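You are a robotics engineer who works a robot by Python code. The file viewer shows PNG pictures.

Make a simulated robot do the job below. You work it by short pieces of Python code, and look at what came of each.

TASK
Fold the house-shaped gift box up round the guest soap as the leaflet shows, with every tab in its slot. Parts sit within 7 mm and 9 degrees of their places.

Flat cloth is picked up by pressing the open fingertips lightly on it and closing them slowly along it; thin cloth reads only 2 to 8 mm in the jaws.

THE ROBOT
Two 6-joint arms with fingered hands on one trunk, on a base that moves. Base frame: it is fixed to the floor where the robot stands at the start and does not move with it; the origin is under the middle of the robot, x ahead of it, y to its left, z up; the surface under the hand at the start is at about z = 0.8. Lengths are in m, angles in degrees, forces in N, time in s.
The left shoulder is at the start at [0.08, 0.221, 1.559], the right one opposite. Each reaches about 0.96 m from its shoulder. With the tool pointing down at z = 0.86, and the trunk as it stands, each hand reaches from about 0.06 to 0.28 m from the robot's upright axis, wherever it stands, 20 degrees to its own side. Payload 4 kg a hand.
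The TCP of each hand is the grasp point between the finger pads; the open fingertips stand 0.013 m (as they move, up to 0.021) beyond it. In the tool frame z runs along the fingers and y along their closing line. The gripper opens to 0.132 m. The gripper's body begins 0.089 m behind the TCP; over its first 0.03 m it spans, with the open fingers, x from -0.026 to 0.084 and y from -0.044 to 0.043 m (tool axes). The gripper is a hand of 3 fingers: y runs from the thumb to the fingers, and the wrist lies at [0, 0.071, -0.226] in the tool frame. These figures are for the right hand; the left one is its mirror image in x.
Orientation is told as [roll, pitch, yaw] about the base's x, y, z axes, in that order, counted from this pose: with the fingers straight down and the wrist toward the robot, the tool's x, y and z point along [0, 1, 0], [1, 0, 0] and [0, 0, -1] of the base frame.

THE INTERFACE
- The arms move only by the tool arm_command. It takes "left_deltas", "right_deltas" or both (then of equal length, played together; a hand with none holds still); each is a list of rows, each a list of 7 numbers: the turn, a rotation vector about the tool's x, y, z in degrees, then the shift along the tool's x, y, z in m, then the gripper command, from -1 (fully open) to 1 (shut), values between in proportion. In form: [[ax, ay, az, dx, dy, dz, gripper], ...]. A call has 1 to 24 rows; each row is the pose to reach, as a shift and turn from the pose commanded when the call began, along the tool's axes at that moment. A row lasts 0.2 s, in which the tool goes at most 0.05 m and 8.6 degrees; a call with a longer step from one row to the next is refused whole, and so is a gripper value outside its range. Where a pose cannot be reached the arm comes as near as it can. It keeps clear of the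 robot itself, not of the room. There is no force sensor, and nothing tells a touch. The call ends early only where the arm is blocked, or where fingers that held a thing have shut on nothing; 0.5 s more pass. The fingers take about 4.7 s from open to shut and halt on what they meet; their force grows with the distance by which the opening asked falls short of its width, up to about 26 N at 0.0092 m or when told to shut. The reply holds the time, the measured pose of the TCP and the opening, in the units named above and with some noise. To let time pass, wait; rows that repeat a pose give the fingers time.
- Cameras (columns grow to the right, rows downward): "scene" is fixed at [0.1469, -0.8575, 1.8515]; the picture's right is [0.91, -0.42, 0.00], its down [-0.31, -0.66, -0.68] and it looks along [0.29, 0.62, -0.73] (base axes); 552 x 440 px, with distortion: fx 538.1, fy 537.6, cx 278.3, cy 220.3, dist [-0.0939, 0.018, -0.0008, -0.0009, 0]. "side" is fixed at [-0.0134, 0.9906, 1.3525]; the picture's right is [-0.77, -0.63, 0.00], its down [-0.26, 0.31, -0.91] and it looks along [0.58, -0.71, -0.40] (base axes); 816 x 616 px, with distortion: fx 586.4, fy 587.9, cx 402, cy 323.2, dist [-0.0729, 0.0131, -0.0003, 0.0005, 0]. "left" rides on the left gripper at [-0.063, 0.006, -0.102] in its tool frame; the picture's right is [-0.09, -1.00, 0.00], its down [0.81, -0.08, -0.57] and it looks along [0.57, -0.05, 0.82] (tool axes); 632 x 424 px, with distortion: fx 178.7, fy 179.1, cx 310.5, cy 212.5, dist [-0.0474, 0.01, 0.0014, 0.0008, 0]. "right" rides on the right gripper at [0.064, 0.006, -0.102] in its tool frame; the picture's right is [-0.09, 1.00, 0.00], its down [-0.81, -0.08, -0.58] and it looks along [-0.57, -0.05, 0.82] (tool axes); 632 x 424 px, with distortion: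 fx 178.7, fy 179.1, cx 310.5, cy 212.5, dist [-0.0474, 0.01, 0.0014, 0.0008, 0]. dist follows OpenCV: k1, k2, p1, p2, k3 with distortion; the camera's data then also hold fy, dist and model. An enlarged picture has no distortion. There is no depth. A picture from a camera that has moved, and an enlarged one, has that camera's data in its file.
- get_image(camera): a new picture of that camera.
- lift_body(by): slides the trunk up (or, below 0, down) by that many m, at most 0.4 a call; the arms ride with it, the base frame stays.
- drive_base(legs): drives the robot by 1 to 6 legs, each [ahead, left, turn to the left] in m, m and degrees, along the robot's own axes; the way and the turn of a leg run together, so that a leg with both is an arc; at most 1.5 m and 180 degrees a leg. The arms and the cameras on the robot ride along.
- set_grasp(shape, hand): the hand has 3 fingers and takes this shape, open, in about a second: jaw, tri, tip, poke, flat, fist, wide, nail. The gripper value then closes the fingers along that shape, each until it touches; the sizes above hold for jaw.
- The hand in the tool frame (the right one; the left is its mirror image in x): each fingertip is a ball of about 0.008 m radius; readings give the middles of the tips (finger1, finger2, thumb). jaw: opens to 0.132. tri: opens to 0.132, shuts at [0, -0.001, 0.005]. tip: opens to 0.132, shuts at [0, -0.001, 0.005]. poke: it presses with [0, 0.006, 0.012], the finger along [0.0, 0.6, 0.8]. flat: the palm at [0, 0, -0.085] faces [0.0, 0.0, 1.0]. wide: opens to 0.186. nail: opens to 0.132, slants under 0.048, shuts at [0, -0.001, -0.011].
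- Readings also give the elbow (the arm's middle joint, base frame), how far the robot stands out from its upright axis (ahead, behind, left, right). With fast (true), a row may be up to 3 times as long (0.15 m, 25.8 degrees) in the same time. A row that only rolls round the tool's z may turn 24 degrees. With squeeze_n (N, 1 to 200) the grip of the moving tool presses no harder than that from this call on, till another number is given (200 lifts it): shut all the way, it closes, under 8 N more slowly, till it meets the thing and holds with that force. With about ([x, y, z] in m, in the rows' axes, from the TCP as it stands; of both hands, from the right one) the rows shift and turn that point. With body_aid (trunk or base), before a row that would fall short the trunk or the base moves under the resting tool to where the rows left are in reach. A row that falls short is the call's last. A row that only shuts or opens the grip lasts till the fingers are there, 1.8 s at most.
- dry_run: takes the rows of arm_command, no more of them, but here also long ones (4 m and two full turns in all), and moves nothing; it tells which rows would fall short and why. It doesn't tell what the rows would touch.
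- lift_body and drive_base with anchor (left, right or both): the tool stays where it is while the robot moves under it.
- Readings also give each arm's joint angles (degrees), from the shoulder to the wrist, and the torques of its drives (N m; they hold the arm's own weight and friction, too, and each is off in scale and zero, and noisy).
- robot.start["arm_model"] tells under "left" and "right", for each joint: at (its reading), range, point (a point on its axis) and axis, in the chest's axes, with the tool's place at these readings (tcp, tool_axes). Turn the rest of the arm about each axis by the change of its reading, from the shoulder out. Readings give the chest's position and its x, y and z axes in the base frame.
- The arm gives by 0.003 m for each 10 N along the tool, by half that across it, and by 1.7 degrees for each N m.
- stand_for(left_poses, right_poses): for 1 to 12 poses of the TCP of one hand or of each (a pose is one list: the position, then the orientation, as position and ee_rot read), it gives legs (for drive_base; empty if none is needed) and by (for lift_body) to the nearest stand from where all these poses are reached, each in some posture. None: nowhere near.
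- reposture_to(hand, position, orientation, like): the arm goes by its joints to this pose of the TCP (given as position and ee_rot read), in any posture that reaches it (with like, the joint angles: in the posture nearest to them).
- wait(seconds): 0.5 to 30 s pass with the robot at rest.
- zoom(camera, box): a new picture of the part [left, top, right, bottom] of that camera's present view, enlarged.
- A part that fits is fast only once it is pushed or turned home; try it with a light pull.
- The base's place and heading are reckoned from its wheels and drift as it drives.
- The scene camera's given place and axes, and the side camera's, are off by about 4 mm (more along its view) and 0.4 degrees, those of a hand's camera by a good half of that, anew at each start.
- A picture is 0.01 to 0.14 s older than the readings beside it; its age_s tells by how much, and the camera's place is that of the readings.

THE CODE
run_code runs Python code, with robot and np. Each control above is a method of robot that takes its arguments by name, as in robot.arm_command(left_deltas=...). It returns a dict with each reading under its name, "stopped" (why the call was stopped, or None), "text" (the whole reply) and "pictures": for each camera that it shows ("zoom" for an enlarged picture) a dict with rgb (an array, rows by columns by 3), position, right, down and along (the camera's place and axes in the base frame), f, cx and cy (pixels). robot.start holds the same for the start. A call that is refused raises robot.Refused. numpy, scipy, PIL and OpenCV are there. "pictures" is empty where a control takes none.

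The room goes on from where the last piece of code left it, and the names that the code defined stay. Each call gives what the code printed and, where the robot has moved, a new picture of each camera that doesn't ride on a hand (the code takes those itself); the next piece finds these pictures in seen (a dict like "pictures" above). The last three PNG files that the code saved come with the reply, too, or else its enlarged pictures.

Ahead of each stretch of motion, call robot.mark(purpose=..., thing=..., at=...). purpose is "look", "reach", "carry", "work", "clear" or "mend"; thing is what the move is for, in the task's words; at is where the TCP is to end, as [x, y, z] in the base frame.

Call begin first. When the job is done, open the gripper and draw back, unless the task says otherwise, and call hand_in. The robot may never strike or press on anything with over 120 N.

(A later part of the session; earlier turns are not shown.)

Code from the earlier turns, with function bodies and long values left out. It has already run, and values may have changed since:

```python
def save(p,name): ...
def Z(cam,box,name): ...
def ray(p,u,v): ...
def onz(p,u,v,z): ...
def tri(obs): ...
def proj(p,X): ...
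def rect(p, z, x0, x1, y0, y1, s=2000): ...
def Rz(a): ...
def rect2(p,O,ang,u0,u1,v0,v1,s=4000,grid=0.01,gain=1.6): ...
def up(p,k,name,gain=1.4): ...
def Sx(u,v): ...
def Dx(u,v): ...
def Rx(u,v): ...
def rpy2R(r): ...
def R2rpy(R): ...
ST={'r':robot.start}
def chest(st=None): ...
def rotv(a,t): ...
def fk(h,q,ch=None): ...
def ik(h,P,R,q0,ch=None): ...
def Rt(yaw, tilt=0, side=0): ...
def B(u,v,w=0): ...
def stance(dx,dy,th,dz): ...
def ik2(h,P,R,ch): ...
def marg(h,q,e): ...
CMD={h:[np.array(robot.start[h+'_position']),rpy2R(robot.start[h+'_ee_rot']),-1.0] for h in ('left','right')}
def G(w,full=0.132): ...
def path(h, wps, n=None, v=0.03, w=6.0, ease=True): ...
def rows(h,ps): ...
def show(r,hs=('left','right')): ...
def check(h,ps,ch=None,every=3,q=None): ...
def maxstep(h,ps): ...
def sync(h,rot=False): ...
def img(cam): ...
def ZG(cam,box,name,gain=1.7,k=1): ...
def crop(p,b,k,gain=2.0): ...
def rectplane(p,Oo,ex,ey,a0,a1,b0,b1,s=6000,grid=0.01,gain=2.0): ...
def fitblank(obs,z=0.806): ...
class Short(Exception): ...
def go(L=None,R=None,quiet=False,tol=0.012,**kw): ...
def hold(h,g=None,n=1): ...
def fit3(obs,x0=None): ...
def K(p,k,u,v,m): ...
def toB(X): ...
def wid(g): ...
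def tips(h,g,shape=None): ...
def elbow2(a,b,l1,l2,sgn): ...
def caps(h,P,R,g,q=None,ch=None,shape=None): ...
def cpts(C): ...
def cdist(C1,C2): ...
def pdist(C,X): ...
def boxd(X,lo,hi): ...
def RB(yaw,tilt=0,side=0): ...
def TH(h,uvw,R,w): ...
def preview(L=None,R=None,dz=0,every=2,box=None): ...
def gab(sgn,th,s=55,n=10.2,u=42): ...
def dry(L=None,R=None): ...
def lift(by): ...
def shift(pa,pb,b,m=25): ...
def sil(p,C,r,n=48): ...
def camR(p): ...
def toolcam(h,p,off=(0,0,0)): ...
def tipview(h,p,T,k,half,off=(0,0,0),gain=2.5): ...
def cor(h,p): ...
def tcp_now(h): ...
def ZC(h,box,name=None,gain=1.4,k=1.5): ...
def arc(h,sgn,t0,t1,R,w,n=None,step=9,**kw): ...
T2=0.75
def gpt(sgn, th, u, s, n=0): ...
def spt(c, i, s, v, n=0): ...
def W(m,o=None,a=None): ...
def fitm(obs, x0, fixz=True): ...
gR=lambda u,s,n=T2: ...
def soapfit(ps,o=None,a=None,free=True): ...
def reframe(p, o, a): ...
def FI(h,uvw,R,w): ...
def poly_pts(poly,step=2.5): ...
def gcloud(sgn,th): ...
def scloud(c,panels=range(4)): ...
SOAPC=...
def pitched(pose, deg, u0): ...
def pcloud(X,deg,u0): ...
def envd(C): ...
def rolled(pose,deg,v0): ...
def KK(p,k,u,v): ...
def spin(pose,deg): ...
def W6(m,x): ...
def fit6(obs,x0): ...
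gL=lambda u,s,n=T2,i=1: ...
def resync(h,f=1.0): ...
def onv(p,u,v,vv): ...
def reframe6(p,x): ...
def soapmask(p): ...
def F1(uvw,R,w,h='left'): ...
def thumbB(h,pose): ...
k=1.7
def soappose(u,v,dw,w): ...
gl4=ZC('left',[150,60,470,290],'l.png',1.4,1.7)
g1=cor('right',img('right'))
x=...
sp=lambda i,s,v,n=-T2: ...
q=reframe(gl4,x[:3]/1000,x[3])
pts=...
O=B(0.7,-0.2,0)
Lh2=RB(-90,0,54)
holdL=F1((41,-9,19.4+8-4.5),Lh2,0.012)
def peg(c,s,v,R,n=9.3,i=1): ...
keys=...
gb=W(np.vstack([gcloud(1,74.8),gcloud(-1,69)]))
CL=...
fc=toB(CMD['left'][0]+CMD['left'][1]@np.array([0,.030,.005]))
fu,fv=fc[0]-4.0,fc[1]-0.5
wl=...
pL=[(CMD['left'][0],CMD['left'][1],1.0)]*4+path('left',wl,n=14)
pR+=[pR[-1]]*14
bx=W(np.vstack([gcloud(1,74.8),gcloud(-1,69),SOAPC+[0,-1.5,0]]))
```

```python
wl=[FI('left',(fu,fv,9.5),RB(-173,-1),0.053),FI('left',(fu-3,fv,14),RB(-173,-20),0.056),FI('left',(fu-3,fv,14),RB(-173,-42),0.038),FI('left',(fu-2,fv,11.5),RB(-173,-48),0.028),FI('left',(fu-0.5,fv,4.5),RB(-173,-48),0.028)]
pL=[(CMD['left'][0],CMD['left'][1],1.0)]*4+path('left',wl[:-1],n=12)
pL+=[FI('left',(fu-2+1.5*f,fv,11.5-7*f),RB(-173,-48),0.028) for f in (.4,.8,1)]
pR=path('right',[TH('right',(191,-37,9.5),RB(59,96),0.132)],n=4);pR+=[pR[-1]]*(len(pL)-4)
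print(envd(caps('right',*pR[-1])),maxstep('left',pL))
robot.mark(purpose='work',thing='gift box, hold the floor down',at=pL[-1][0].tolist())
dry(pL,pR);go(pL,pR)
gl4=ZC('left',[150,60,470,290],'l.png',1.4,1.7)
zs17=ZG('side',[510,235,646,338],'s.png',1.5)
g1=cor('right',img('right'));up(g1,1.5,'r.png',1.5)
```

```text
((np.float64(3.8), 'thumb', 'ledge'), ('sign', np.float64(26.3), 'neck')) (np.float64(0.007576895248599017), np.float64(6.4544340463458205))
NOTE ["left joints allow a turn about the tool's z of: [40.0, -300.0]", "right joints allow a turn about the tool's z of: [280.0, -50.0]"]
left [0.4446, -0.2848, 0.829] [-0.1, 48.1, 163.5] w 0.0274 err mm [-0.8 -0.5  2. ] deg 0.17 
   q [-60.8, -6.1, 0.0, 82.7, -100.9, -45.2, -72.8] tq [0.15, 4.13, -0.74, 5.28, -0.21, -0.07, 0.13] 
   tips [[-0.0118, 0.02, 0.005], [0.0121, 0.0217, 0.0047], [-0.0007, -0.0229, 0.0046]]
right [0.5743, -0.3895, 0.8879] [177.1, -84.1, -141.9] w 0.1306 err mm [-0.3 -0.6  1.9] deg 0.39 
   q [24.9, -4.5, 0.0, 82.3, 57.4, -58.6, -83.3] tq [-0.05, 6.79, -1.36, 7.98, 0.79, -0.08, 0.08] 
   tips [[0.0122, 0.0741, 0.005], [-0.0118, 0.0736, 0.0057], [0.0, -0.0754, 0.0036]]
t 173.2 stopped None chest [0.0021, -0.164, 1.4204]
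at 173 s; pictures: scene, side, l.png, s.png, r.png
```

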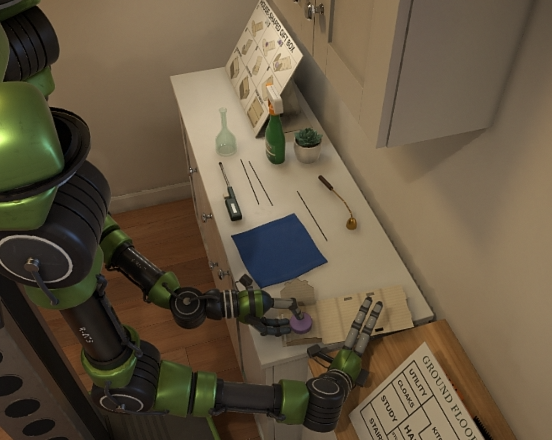

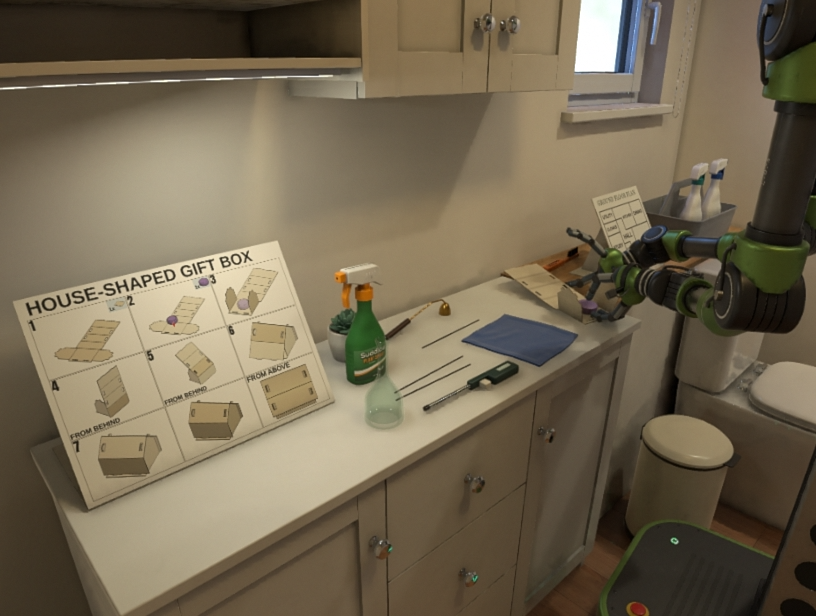

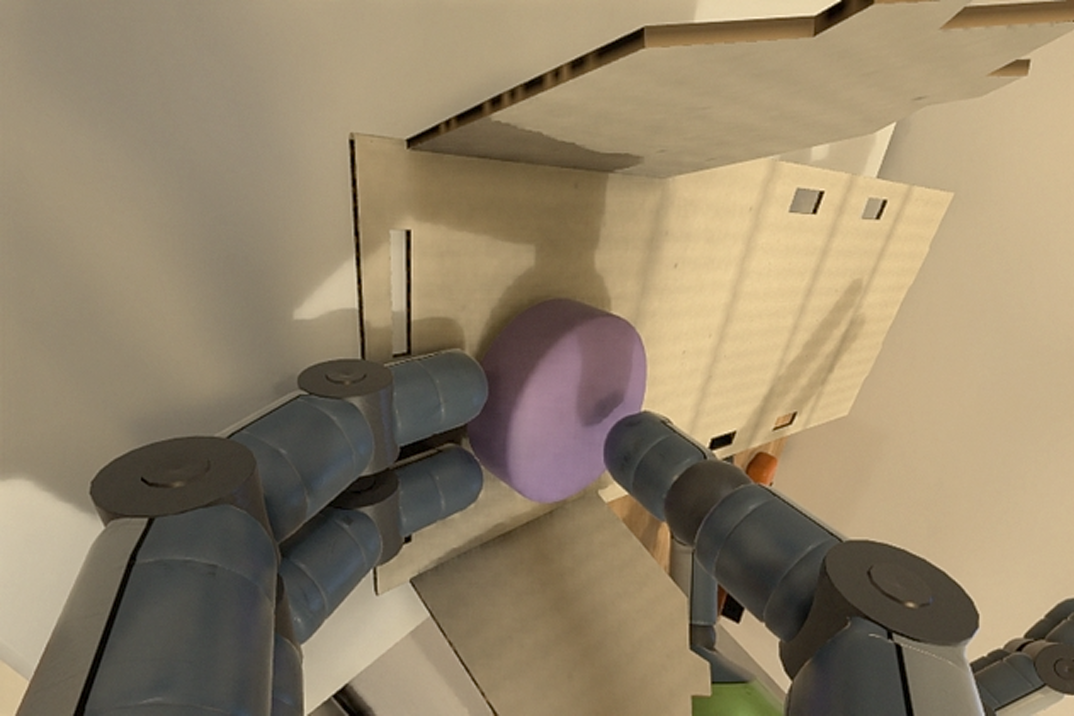

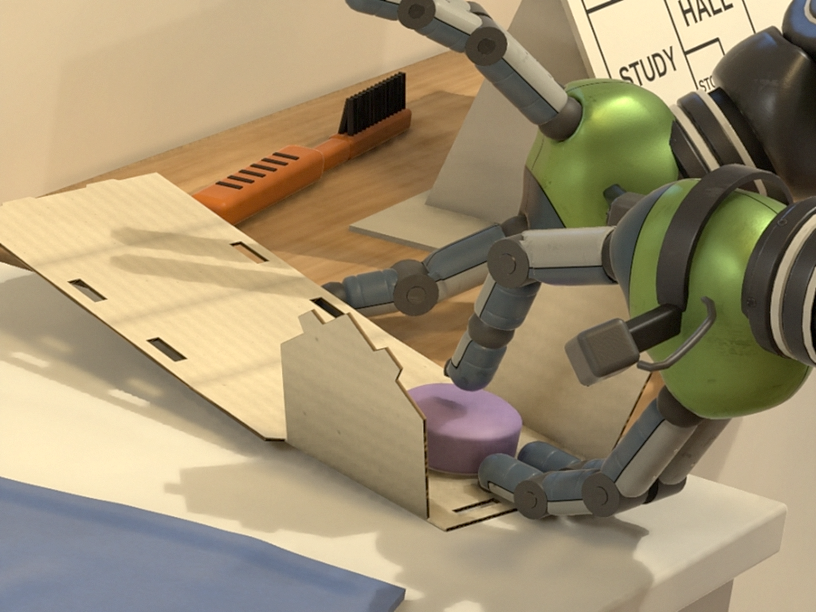

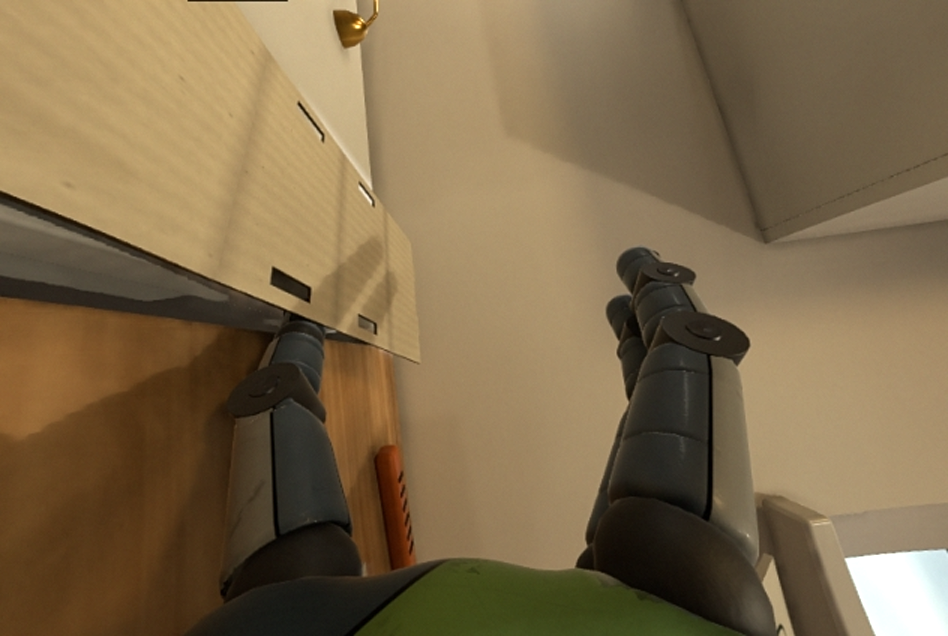

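```python
gl5=ZG('left',[150,60,480,330],'a.png',1.7,1.7) if False else None
zs18=ZG('side',[510,235,646,338],'a.png',1.7,1)
zsc=ZG('scene',[262,280,354,353],'b.png',1.7,1.5)
pl=img('left'); up(pl,1.7,'c.png')
```

```text
at 173 s; pictures: a.png, b.png, c.png
```

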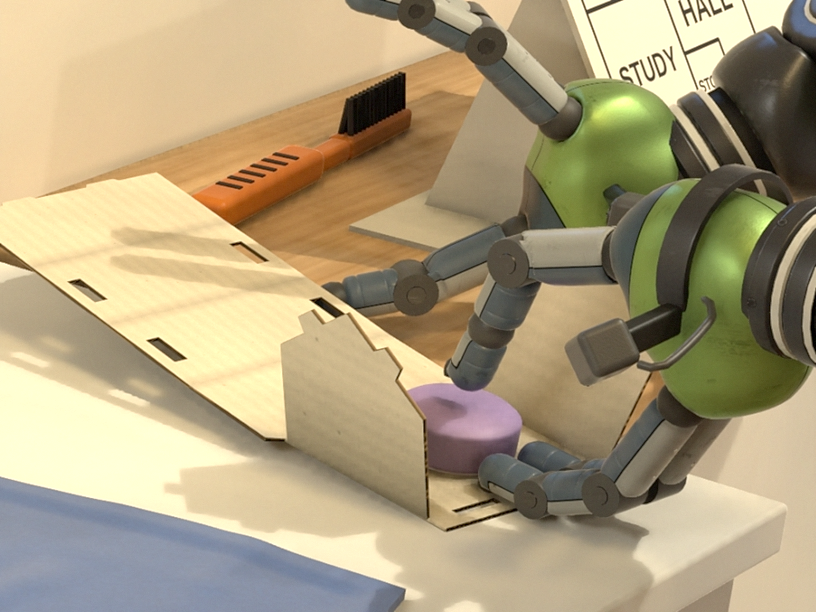

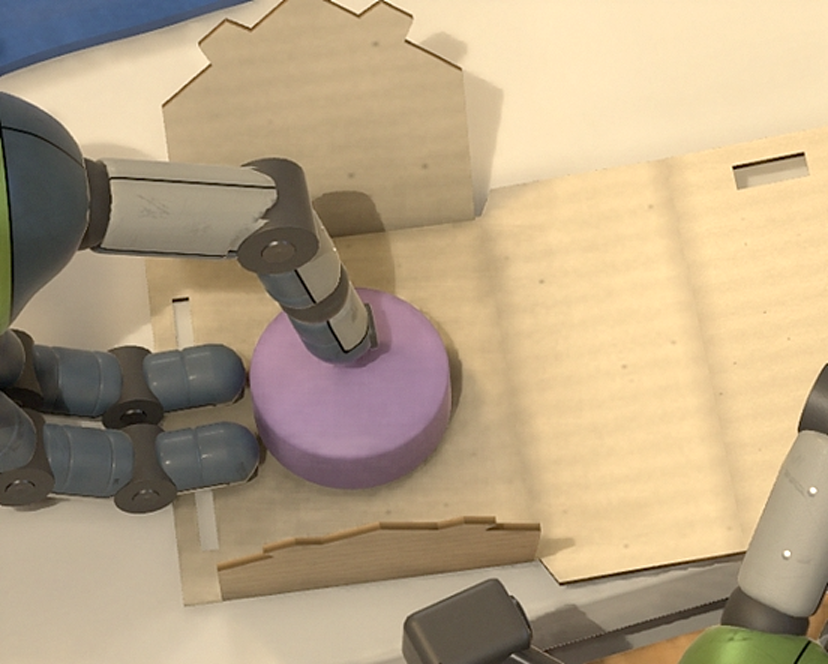

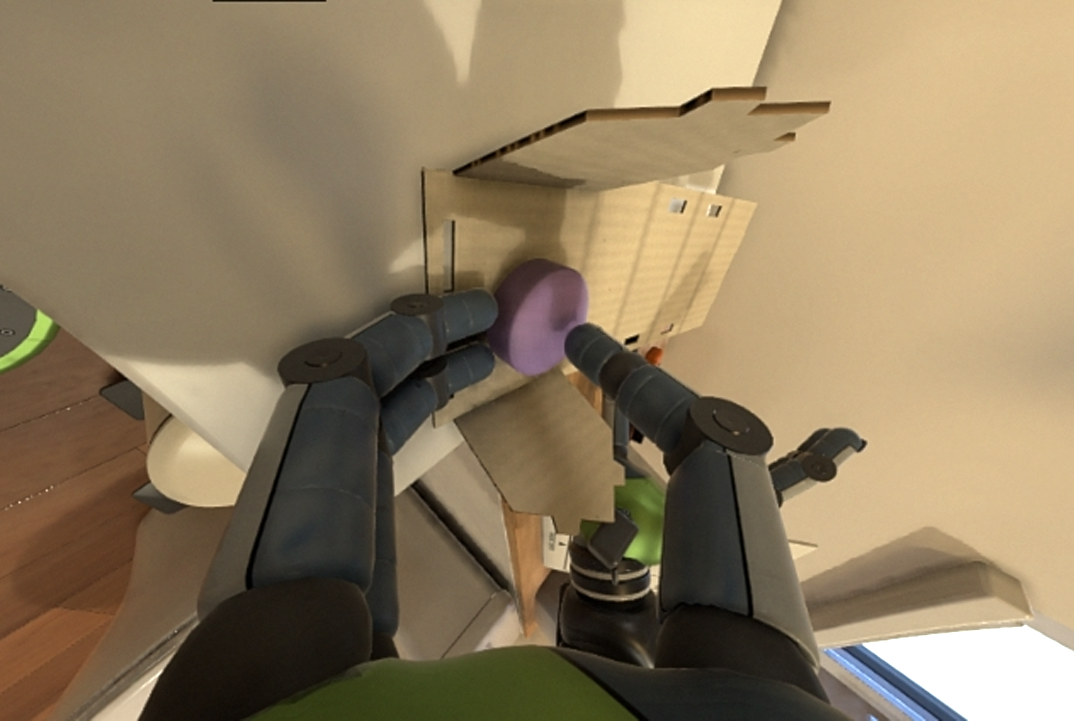

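```python
gl5=ZC('left',[230,40,500,320],'a.png',1.4,1.7)
prr=cor('right',img('right'));up(prr,1.7,'b.png')
zsc2=ZG('scene',[262,262,400,372],'c.png',1.7,1.7)
print(gl5['rgb'].shape,zsc2['rgb'].shape)
```

```text
(421, 632, 3) (443, 552, 3)
at 173 s; pictures: a.png, b.png, c.png
```

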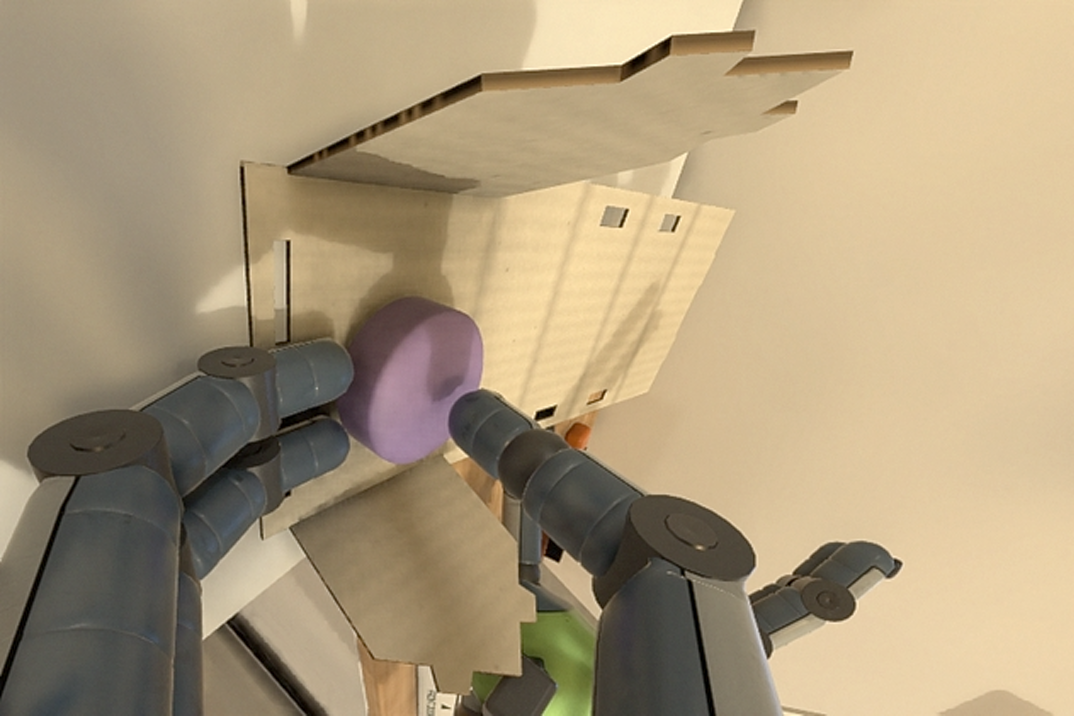

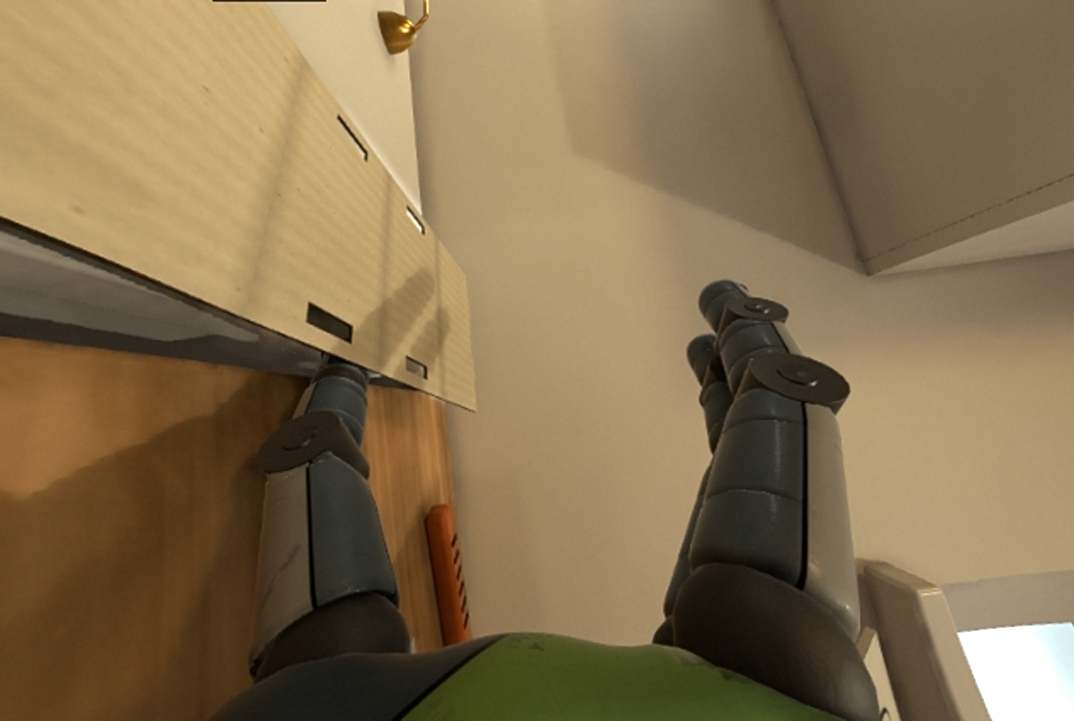

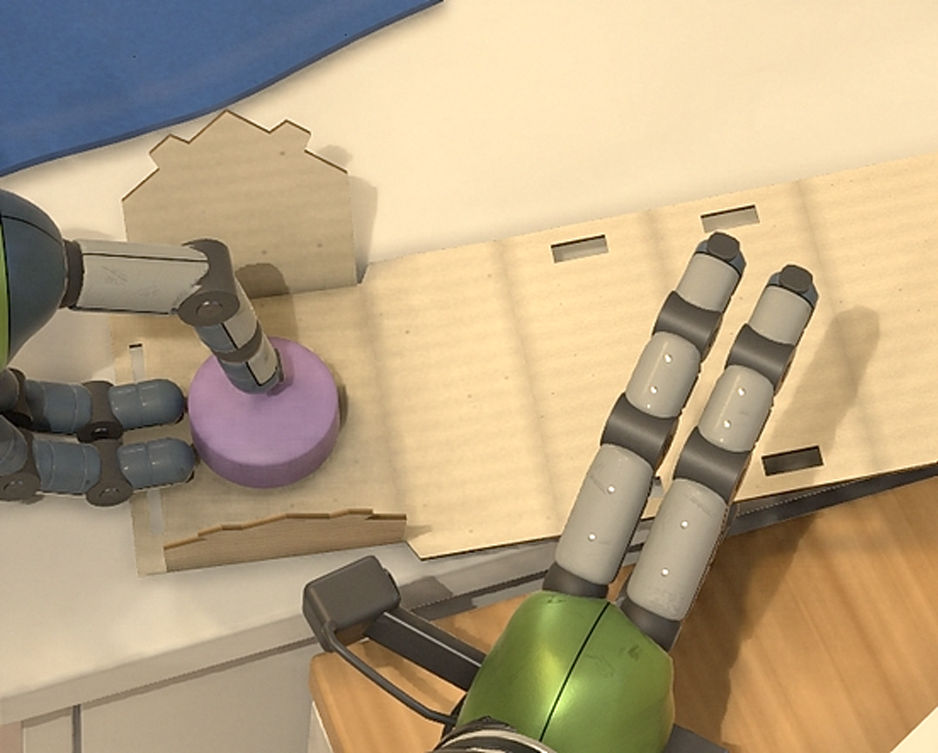

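```python
c1=lambda i,s,v,n=-T2:(lambda x:spt([x[0],0,0,0],i,s,v,n))
oL=[K(gl5,1.7,245,161,(0,50,0)),K(gl5,1.7,263,539,(0,-50,0)),K(gl5,1.7,290,240,(10,37,0)),K(gl5,1.7,292,527,(9.2,-49.3,0)),
    K(gl5,1.7,615,216,c1(1,26,47.7)),K(gl5,1.7,545,412,c1(1,26,-47.7)),K(gl5,1.7,670,223,c1(2,26,47.7)),K(gl5,1.7,597,396,c1(2,26,-47.7)),K(gl5,1.7,734,210,c1(3,48.7,57.6)),K(gl5,1.7,649,391,c1(3,48.7,-57.6))]
xl=fit6(oL,[10.])
xl2=fitm(oL,[10.])
oS=[K(zsc2,1.7,139,575,(0,-50,0)),K(zsc2,1.7,136,345,(7.7,37,0)),K(zsc2,1.7,421,557,c1(0,0,-57.6)),K(zsc2,1.7,580,249,c1(1,26,47.7)),K(zsc2,1.7,730,218,c1(2,26,47.7)),K(zsc2,1.7,792,461,c1(2,26,-47.7)),K(zsc2,1.7,357,283,(85.8,49.3,0))]
xs=fit6(oS,[10.]);xs2=fitm(oS,[10.])
oD=[K(zs18,1,447,529,(0,50,0)),K(zs18,1,166,349,c1(1,26,47.7)),K(zs18,1,87,290,c1(2,26,47.7)),K(zs18,1,249,251,c1(2,26,-47.7)),K(zs18,1,158,174,c1(3,48.7,-57.6)),K(zs18,1,268,438,c1(0,0,57.6)),K(zs18,1,428,518,(9.2,50.7,0))]
xd=fit6(oD,[10.]);xd2=fitm(oD,[10.],fixz=False)
oR=[K(prr,1.7,329,322,c1(1,26,-47.7)),K(prr,1.7,352,137,c1(1,26,47.7)),K(prr,1.7,417,368,c1(2,26,-47.7)),K(prr,1.7,415,221,c1(2,26,47.7)),K(prr,1.7,475,410,c1(3,48.7,-57.6)),K(prr,1.7,464,274,c1(3,48.7,57.6))]
xa=fit6(oL+oR,[10.]);xa2=fitm(oL+oR,[10.])
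xa3=fitm(oR,[10.])
```

```text
dO [-1.4 -0.5 -0.1] roll,pitch,yaw [-0.5 -3.4  3.9] par [8.2] res 1.5
dO [-2.  -0.4  1.1] ang -19.57 par [13.1] res 2.7
dO [ 1.1 -1.4  5.4] roll,pitch,yaw [-0.2 -4.3  5.1] par [4.5] res 4.5
dO [2.2 2.6 1.8] ang -18.09 par [9.8] res 5.2
dO [-17.3  13.3  14.1] roll,pitch,yaw [-0.5 -4.9  3.3] par [5.3] res 3.9
dO [-36.8  32.6  27.7] ang -20.8 par [11.3] res 10.5
dO [-0.3 -0.8 -1.4] roll,pitch,yaw [-0.6 -3.5  3.7] par [8.2] res 2.6
dO [-0.7 -0.6  0.4] ang -19.82 par [13.3] res 3.9
dO [ 1.7 -1.7  1.2] ang -19.58 par [12.5] res 1.2
at 173 s; pictures: none, as the robot has not moved
```

```python
print(soapfit([reframe6(gl5,xl)],free=False),soapfit([reframe6(zsc2,xs)],free=False))
On=B(-0.9,-0.7,0);O=On.copy();ang=-19.75
print(O,ang)
def fingB(h,pose): return toB(pose[0]+pose[1]@tips(h,pose[2])[1]).round(1)
print('L thumb',thumbB('left',CMD['left']),'L fing',fingB('left',CMD['left']),'R thumb',thumbB('right',CMD['right']))
print(toB(tcp_now('left'))-toB(CMD['left'][0]),toB(tcp_now('right'))-toB(CMD['right'][0]))
print(ST['r']['text'])
```

```text
(array([49.8, -4.7]), np.float64(5.4)) (array([46.2, -1.7]), np.float64(4.1))
[ 0.4228 -0.2721  0.8028] -19.75
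L thumb [43.4 -2.8 38.2] L fing [14.4 -4.4  4.5] R thumb [189.1 -48.9   9.5]
[-1.8766  0.7199  1.9113] [ 0.6945 -0.9965  0.6503]
time_s: 173.2
left_position: [0.4446, -0.2848, 0.829]
left_ee_rot: [-0.1, 48.1, 163.5]
left_gripper_width: 0.0274
left_shape: jaw
left_fingertips: [[-0.0118, 0.02, 0.005], [0.0121, 0.0217, 0.0047], [-0.0007, -0.0229, 0.0046]]
left_joint angles: [-60.8, -6.1, 0.0, 82.7, -100.9, -45.2, -72.8]
left_joint torques: [0.15, 4.13, -0.74, 5.28, -0.21, -0.07, 0.13]
left_elbow: [0.0783, 0.0596, 1.0443]
right_position: [0.5743, -0.3895, 0.8879]
right_ee_rot: [177.1, -84.1, -141.9]
right_gripper_width: 0.1306
right_shape: jaw
right_fingertips: [[0.0122, 0.0741, 0.005], [-0.0118, 0.0736, 0.0057], [0.0, -0.0754, 0.0036]]
right_joint angles: [24.9, -4.5, 0.0, 82.3, 57.4, -58.6, -83.3]
right_joint torques: [-0.05, 6.79, -1.36, 7.98, 0.79, -0.08, 0.08]
right_elbow: [0.09, -0.3873, 1.0436]
left joints allow a turn about the tool's z of: [40.0, -300.0]
right joints allow a turn about the tool's z of: [280.0, -50.0]
trunk travel left (down, up): [-0.674, 0.166]
robot x, y, heading: [0.0011, -0.1652, -0.1]
stands out: [0.597, 0.29, 0.317, 0.427]
chest position: [0.0021, -0.164, 1.4204]
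chest axes: [[1.0, 0.002, -0.001], [-0.002, 1.0, 0.0006], [0.001, -0.0006, 1.0]]
at 173 s; pictures: none, as the robot has not moved
```

```python
Lp=(CMD['left'][0]+[0,0,-0.003],CMD['left'][1],CMD['left'][2])
keys=[((11,0),50,-37,RB(57,96)),((20,0),45,-35,RB(60,97)),((35,3),40,-35,RB(67,102)),((55,10),37,-35,RB(76,108)),((75,16),35,-35,RB(83,110)),((90,17),34,-35,RB(87,110)),((90,28),33,-33,RB(90,100)),((90,38),32,-28,RB(90,88))]
ks=[peg(*k) for k in keys]
ks[0]=TH('right',(188,-38,10),RB(57,96),0.132)
for k in ks: print(thumbB('right',k),k[0])
Rr=path('right',ks,n=24)
preview([Lp]*24,Rr,every=2)
dry(R=Rr)
```

```text
[188. -38.  10.] [ 0.5775 -0.3786  0.8865]
[179.3 -35.   22.9] [ 0.5697 -0.3741  0.8992]
[165.  -35.   45.1] [ 0.5531 -0.3751  0.92  ]
[139.6 -35.   69.6] [ 0.5275 -0.3746  0.9421]
[108.6 -35.   82.5] [ 0.5    -0.3679  0.9539]
[ 86.  -35.   84.3] [ 0.4805 -0.3611  0.9557]
[ 79.7 -33.   82.6] [ 0.481 -0.346  0.958]
[ 74.6 -28.   80. ] [ 0.4831 -0.325   0.9574]
0 L[  82. -101.  -45.  -72.] e0 R[ 82.  57. -58. -83.] e0 LR(83, thumbp, cam) L((-5.5), fing, counter) R((4.6), thumb, ledge) sign27
2 L[  82. -101.  -45.  -72.] e0 R[ 82.  58. -60. -84.] e0 LR(78, thumbp, cam) L((-5.5), fing, counter) R((4.0), thumb, counter) sign30
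4 L[  82. -101.  -45.  -72.] e0 R[ 83.  60. -66. -87.] e0 LR(86, thumbp, cam) L((-5.5), fing, counter) R((23.1), thumb, counter) sign31
6 L[  82. -101.  -45.  -72.] e0 R[ 82.  64. -72. -93.] e0 LR(98, thumbp, cam) L((-5.5), fing, counter) R((37.9), thumb, counter) sign28
8 L[  82. -101.  -45.  -72.] e0 R[ 80.  67. -78. -97.] e0 LR(98, thumb, thumb) L((-5.5), fing, counter) R((47.2), body, ledge) sign26
10 L[  82. -101.  -45.  -72.] e0 R[  79.   69.  -85. -100.] e0 LR(86, thumb, thumb) L((-5.5), fing, counter) R((53.3), body, ledge) sign28
12 L[  82. -101.  -45.  -72.] e0 R[  79.   69.  -91. -102.] e0 LR(65, thumb, thumb) L((-5.5), fing, counter) R((59.6), body, ledge) sign40
14 L[  82. -101.  -45.  -72.] e0 R[  82.   66.  -96. -102.] e0 LR(46, thumb, thumb) L((-5.5), fing, counter) R((65.9), body, ledge) sign52
16 L[  82. -101.  -45.  -72.] e0 R[ 87.  61. -97. -98.] e0 LR(42, thumb, thumb) L((-5.5), fing, counter) R((75.5), thumb, counter) sign58
18 L[  82. -101.  -45.  -72.] e0 R[ 92.  56. -97. -95.] e0 LR(38, thumb, thumb) L((-5.5), fing, counter) R((74.0), thumb, counter) sign67
20 L[  82. -101.  -45.  -72.] e0 R[ 96.  51. -97. -91.] e0 LR(35, thumb, thumb) L((-5.5), fing, counter) R((73.0), thumb, counter) sign76
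22 L[  82. -101.  -45.  -72.] e0 R[ 98.  48. -97. -90.] e0 LR(34, thumb, thumb) L((-5.5), fing, counter) R((72.6), thumb, counter) sign81
23 L[  82. -101.  -45.  -72.] e0 R[ 99.  48. -97. -89.] e0 LR(33, thumb, thumb) L((-5.5), fing, counter) R((72.5), thumb, counter) sign82
at 173 s; pictures: scene, side
```

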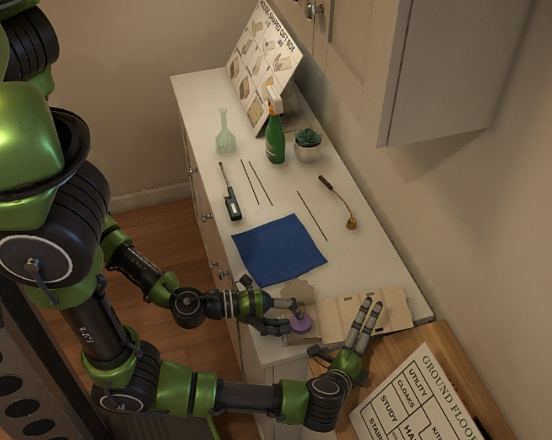

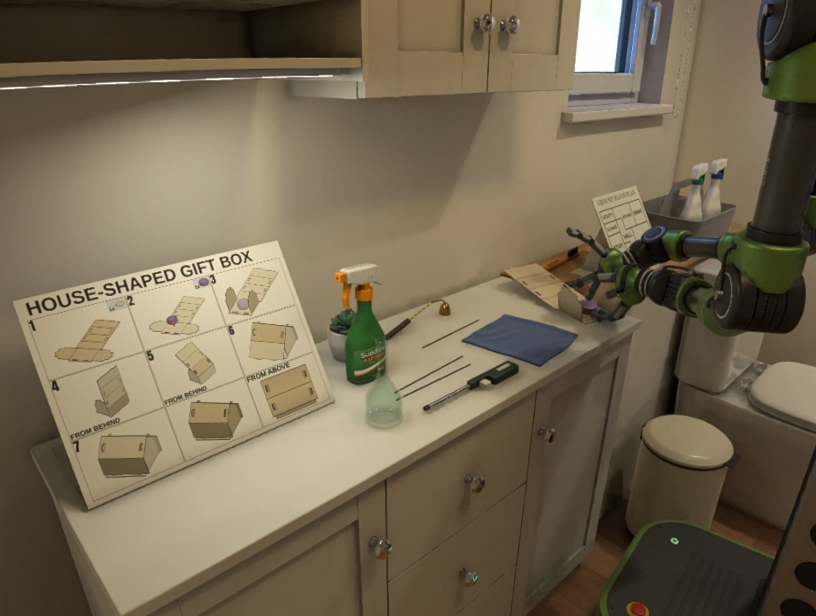

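```python
robot.mark(purpose='work',thing='back wall of the gift box',at=ks[2][0].tolist())
Lr=path('left',[Lp],n=2)
Rr=hold('right',n=2)+path('right',[ks[0]],n=4,ease=False)
sv_=CMD['right'];CMD['right']=list(ks[0]);Rr+=path('right',ks[1:3],n=7);CMD['right']=sv_
go(Lr+[Lp]*(len(Rr)-2),Rr)
print(ST['r']['left_fingertips'],ST['r']['left_joint torques'],ST['r']['right_fingertips'])
zs19=ZG('side',[490,205,666,338],'a.png',1.7,1)
gl6=ZC('left',[230,40,500,320],'b.png',1.4,1.7)
prr=cor('right',img('right'));up(prr,1.7,'c.png')
```

```text
NOTE ["left joints allow a turn about the tool's z of: [40.0, -300.0]", "right joints allow a turn about the tool's z of: [80.0, -60.0]"]
left [0.4437, -0.2837, 0.83] [0.0, 48.1, 163.6] w 0.0274 err mm [-1.7  0.6  6. ] deg 0.18 
   q [-60.8, -6.0, 0.0, 82.6, -100.9, -45.3, -72.8] tq [-0.1, 0.69, -0.72, 2.58, 0.74, 0.93, 0.28] 
   tips [[-0.0125, 0.0215, 0.0051], [0.0117, 0.0228, 0.0062], [-0.0007, -0.0229, 0.0046]]
right [0.5525, -0.3749, 0.9211] [-179.6, -78.0, -133.3] w 0.1282 err mm [-0.6  0.2  1.1] deg 0.18 
   q [27.8, -2.4, 0.0, 81.6, 63.8, -71.6, -92.7] tq [0.49, 6.94, -1.0, 7.96, 0.87, -0.36, 0.0] 
   tips [[0.0122, 0.0741, 0.005], [-0.0118, 0.0736, 0.0057], [-0.0002, -0.0741, 0.0028]]
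t 176.5 stopped None chest [0.0016, -0.1636, 1.4204]
[[-0.0125, 0.0215, 0.0051], [0.0117, 0.0228, 0.0062], [-0.0007, -0.0229, 0.0046]] [-0.1, 0.69, -0.72, 2.58, 0.74, 0.93, 0.28] [[0.0122, 0.0741, 0.005], [-0.0118, 0.0736, 0.0057], [-0.0002, -0.0741, 0.0028]]
at 176 s; pictures: scene, side, a.png, b.png, c.png
```

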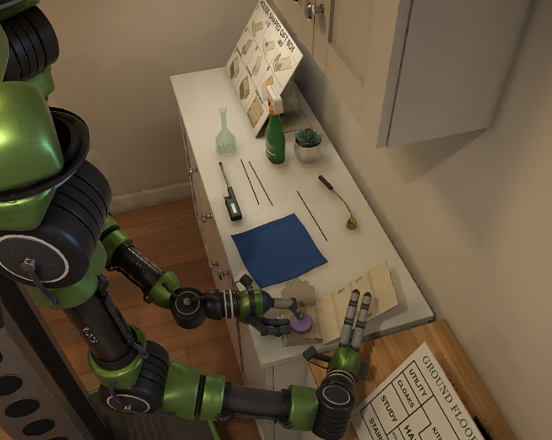

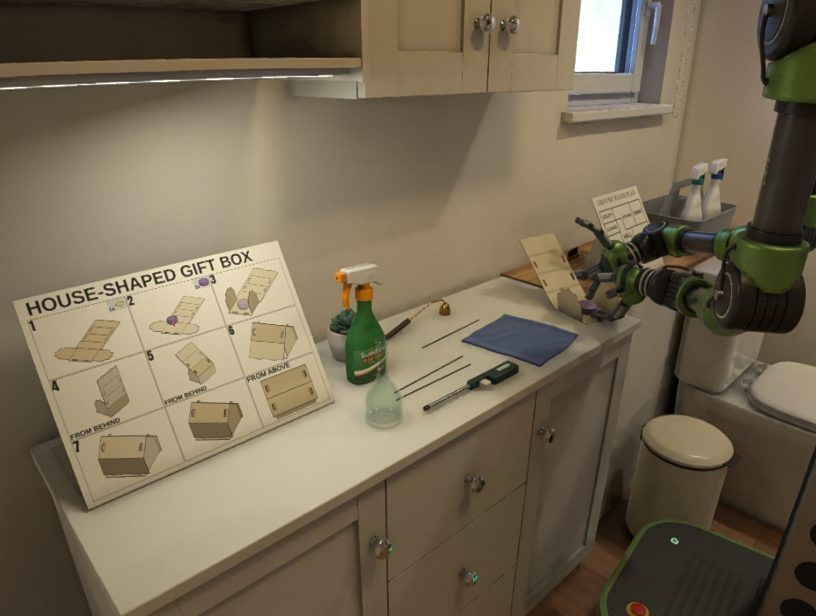

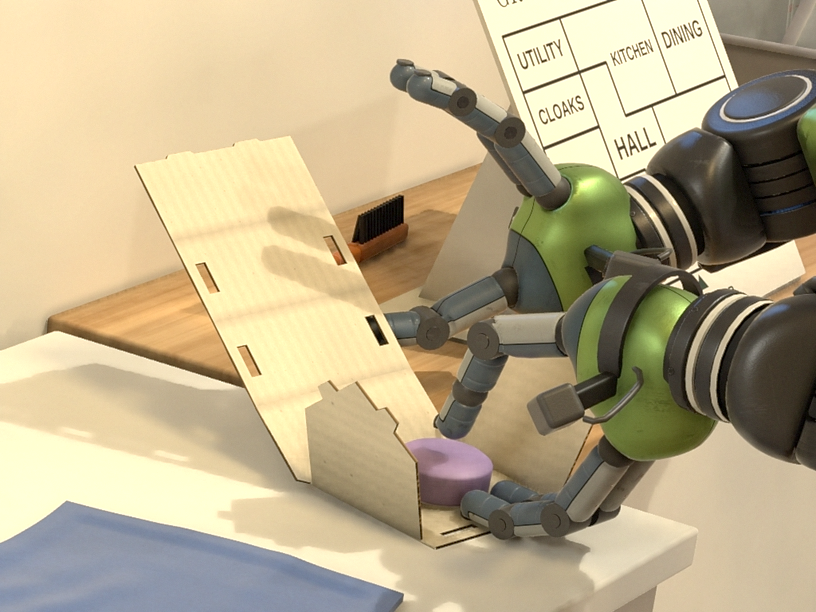

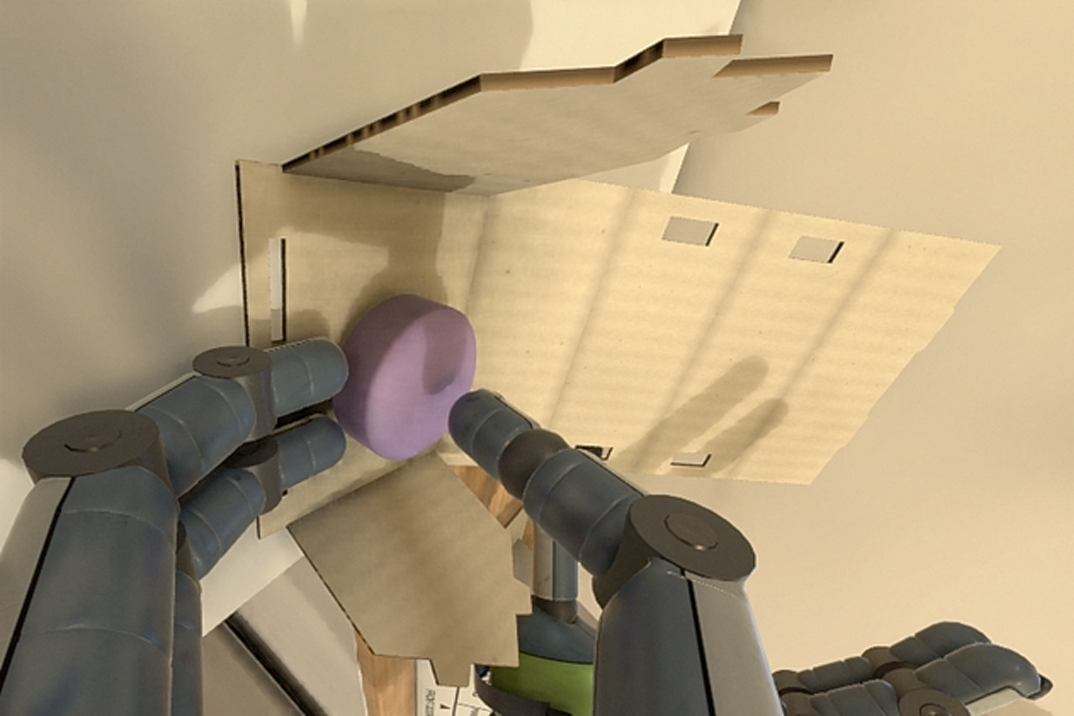

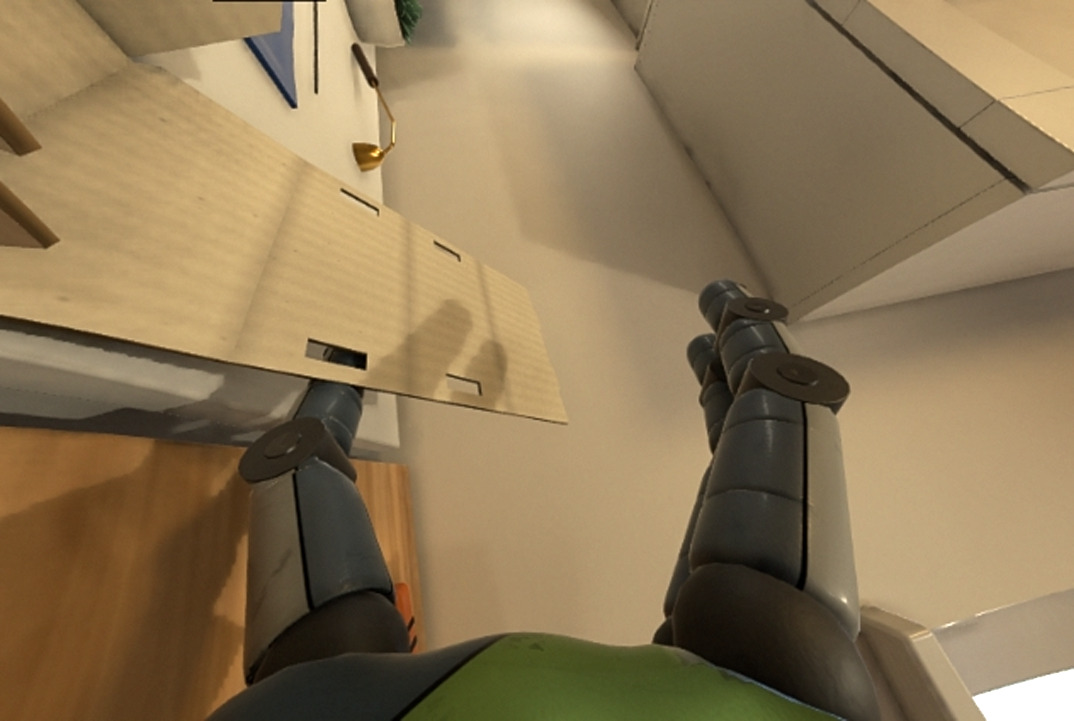

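```python
c2f=lambda i,s,v,n=-T2:(lambda x:spt([x[0],x[1],0,0],i,s,v,n))
oL=[K(gl6,1.7,239,160,(0,50,0)),K(gl6,1.7,260,538,(0,-50,0)),K(gl6,1.7,285,238,(10,37,0)),K(gl6,1.7,287,526,(9.2,-49.3,0)),K(gl6,1.7,437,452,(85.8,-49.3,0)),
    K(gl6,1.7,690,231,c2f(1,26,47.7)),K(gl6,1.7,817,249,c2f(2,26,47.7)),K(gl6,1.7,691,459,c2f(2,26,-47.7)),K(gl6,1.7,1001,245,c2f(3,48.7,57.6)),K(gl6,1.7,810,484,c2f(3,48.7,-57.6))]
xl=fit6(oL,[30.,5])
oR=[K(prr,1.7,337,354,c2f(1,26,-47.7)),K(prr,1.7,360,202,c2f(1,26,47.7)),K(prr,1.7,464,385,c2f(2,26,-47.7)),K(prr,1.7,447,250,c2f(2,26,47.7)),K(prr,1.7,567,422,c2f(3,48.7,-57.6)),K(prr,1.7,529,288,c2f(3,48.7,57.6))]
xa=fit6(oL+oR,[30.,5])
```

```text
dO [-0.  -0.1 -1.5] roll,pitch,yaw [-0.4 -3.6 -0.1] par [33.9  6.6] res 1.0
dO [ 0.1 -0.2 -1.7] roll,pitch,yaw [-0.2 -4.4 -0.1] par [31.6  8.3] res 3.1
at 176 s; pictures: none, as the robot has not moved
```

```python
keys2=[((55,14),37,-35,RB(76,108)),((75,21),35,-35,RB(83,110)),((88,22),34,-35,RB(87,110)),((90,30),33,-33,RB(90,103))]
k2=[peg(*k) for k in keys2]
Rr=path('right',k2,n=16)
box=np.vstack([gcloud(-1,69),gcloud(1,75)])
preview(None,Rr,every=3,box=box)
for k,kk in zip(keys2,k2):
    C=[c for c in caps('right',*kk) if not c[0].startswith('thumb')];print(pdist(C,scloud(list(k[0])+[0,0])), pdist([c for c in caps('right',*kk) if c[0]=='thumbp'],scloud(list(k[0])+[0,0])),pdist(caps('left',*CMD['left']),scloud(list(k[0])+[0,0])))
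dry(R=Rr)
robot.mark(purpose='work',thing='back wall of the gift box',at=k2[-1][0].tolist())
go(R=Rr)
zs20=ZG('side',[500,205,676,338],'a.png',1.7,1)
gl7=ZC('left',[230,40,560,340],'b.png',1.4,1.7)
prr=cor('right',img('right'));up(prr,1.7,'c.png')
```

```text
Traceback (most recent call last):
  File "code97", line 5, in <module>
    preview(None,Rr,every=3,box=box)
    ~~~~~~~^^^^^^^^^^^^^^^^^^^^^^^^^
  File "code29", line 66, in preview
    if box is not None: s+=f" boxL{pdist(a,box)} boxR{pdist(b,box)}"
                                   ~~~~~^^^^^^^
  File "code29", line 43, in pdist
    return (round(best[0]*1000,1),best[1])
                                  ~~~~^^^
IndexError: tuple index out of range
at 176 s; pictures: none, as the robot has not moved
```

```python
box=W(np.vstack([gcloud(-1,69),gcloud(1,75)]))
preview(None,Rr,every=3,box=box)
for k,kk in zip(keys2,k2):
    S=W(scloud(list(k[0])+[0,0]))
    C=[c for c in caps('right',*kk) if not c[0].startswith('thumb')];print(pdist(C,S), pdist([c for c in caps('right',*kk) if c[0]=='thumbp'],S),pdist(caps('left',*CMD['left']),S))
```

```text
0 L[  82. -101.  -45.  -72.] e0 R[ 81.  64. -72. -93.] e0 LR(99, thumbp, cam) L((-5.5), fing, counter) R((38.6), thumb, counter) sign27 boxL((25.1), fing) boxR((38.8), cam)
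3 L[  82. -101.  -45.  -72.] e0 R[ 80.  66. -78. -96.] e0 LR(99, thumb, thumb) L((-5.5), fing, counter) R((47.9), body, ledge) sign27 boxL((25.1), fing) boxR((45.7), thumbp)
6 L[  82. -101.  -45.  -72.] e0 R[  79.   69.  -85. -100.] e0 LR(83, thumb, thumb) L((-5.5), fing, counter) R((55.1), body, ledge) sign31 boxL((25.1), fing) boxR((38.0), thumbp)
9 L[  82. -101.  -45.  -72.] e0 R[  80.   69.  -93. -102.] e0 LR(57, thumb, thumb) L((-5.5), fing, counter) R((60.5), body, ledge) sign45 boxL((25.1), fing) boxR((20.9), thumb)
12 L[  82. -101.  -45.  -72.] e0 R[  83.   65.  -96. -101.] e0 LR(43, thumb, thumb) L((-5.5), fing, counter) R((69.2), body, ledge) sign54 boxL((25.1), fing) boxR((14.8), thumb)
15 L[  82. -101.  -45.  -72.] e0 R[ 86.  62. -97. -99.] e0 LR(40, thumb, thumb) L((-5.5), fing, counter) R((74.8), thumb, counter) sign57 boxL((25.1), fing) boxR((15.2), thumb)
(np.float64(41.8), 'fing') (np.float64(21.0), 'thumbp') (np.float64(47.4), 'thumb')
(np.float64(26.9), 'fing') (np.float64(22.1), 'thumbp') (np.float64(42.5), 'thumb')
(np.float64(45.6), 'fing') (np.float64(23.0), 'thumbp') (np.float64(35.9), 'thumb')
(np.float64(62.6), 'fingm') (np.float64(22.5), 'thumbp') (np.float64(23.6), 'thumbp')
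at 176 s; pictures: none, as the robot has not moved
```

```python
dry(R=Rr)
robot.mark(purpose='work',thing='back wall of the gift box',at=k2[-1][0].tolist())
go(R=Rr)
zs20=ZG('side',[500,205,676,338],'a.png',1.7,1)
gl7=ZC('left',[230,40,560,340],'b.png',1.4,1.7)
prr=cor('right',img('right'));up(prr,1.7,'c.png')
```

```text
NOTE ["right joints allow a turn about the tool's z of: [30.0, -70.0]"]
right [0.4786, -0.3486, 0.9594] [-179.1, -77.2, -110.7] w 0.131 err mm [0.  0.6 2.6] deg 0.29 
   q [30.6, -1.1, 0.0, 85.9, 61.9, -96.9, -99.7] tq [-0.79, 5.66, -1.42, 7.16, 0.52, -1.06, -0.03] 
   tips [[0.0122, 0.0741, 0.005], [-0.0118, 0.0736, 0.0057], [-0.0003, -0.0752, 0.0044]]
t 180.2 stopped None chest [0.0015, -0.164, 1.4205]
at 180 s; pictures: scene, side, a.png, b.png, c.png
```

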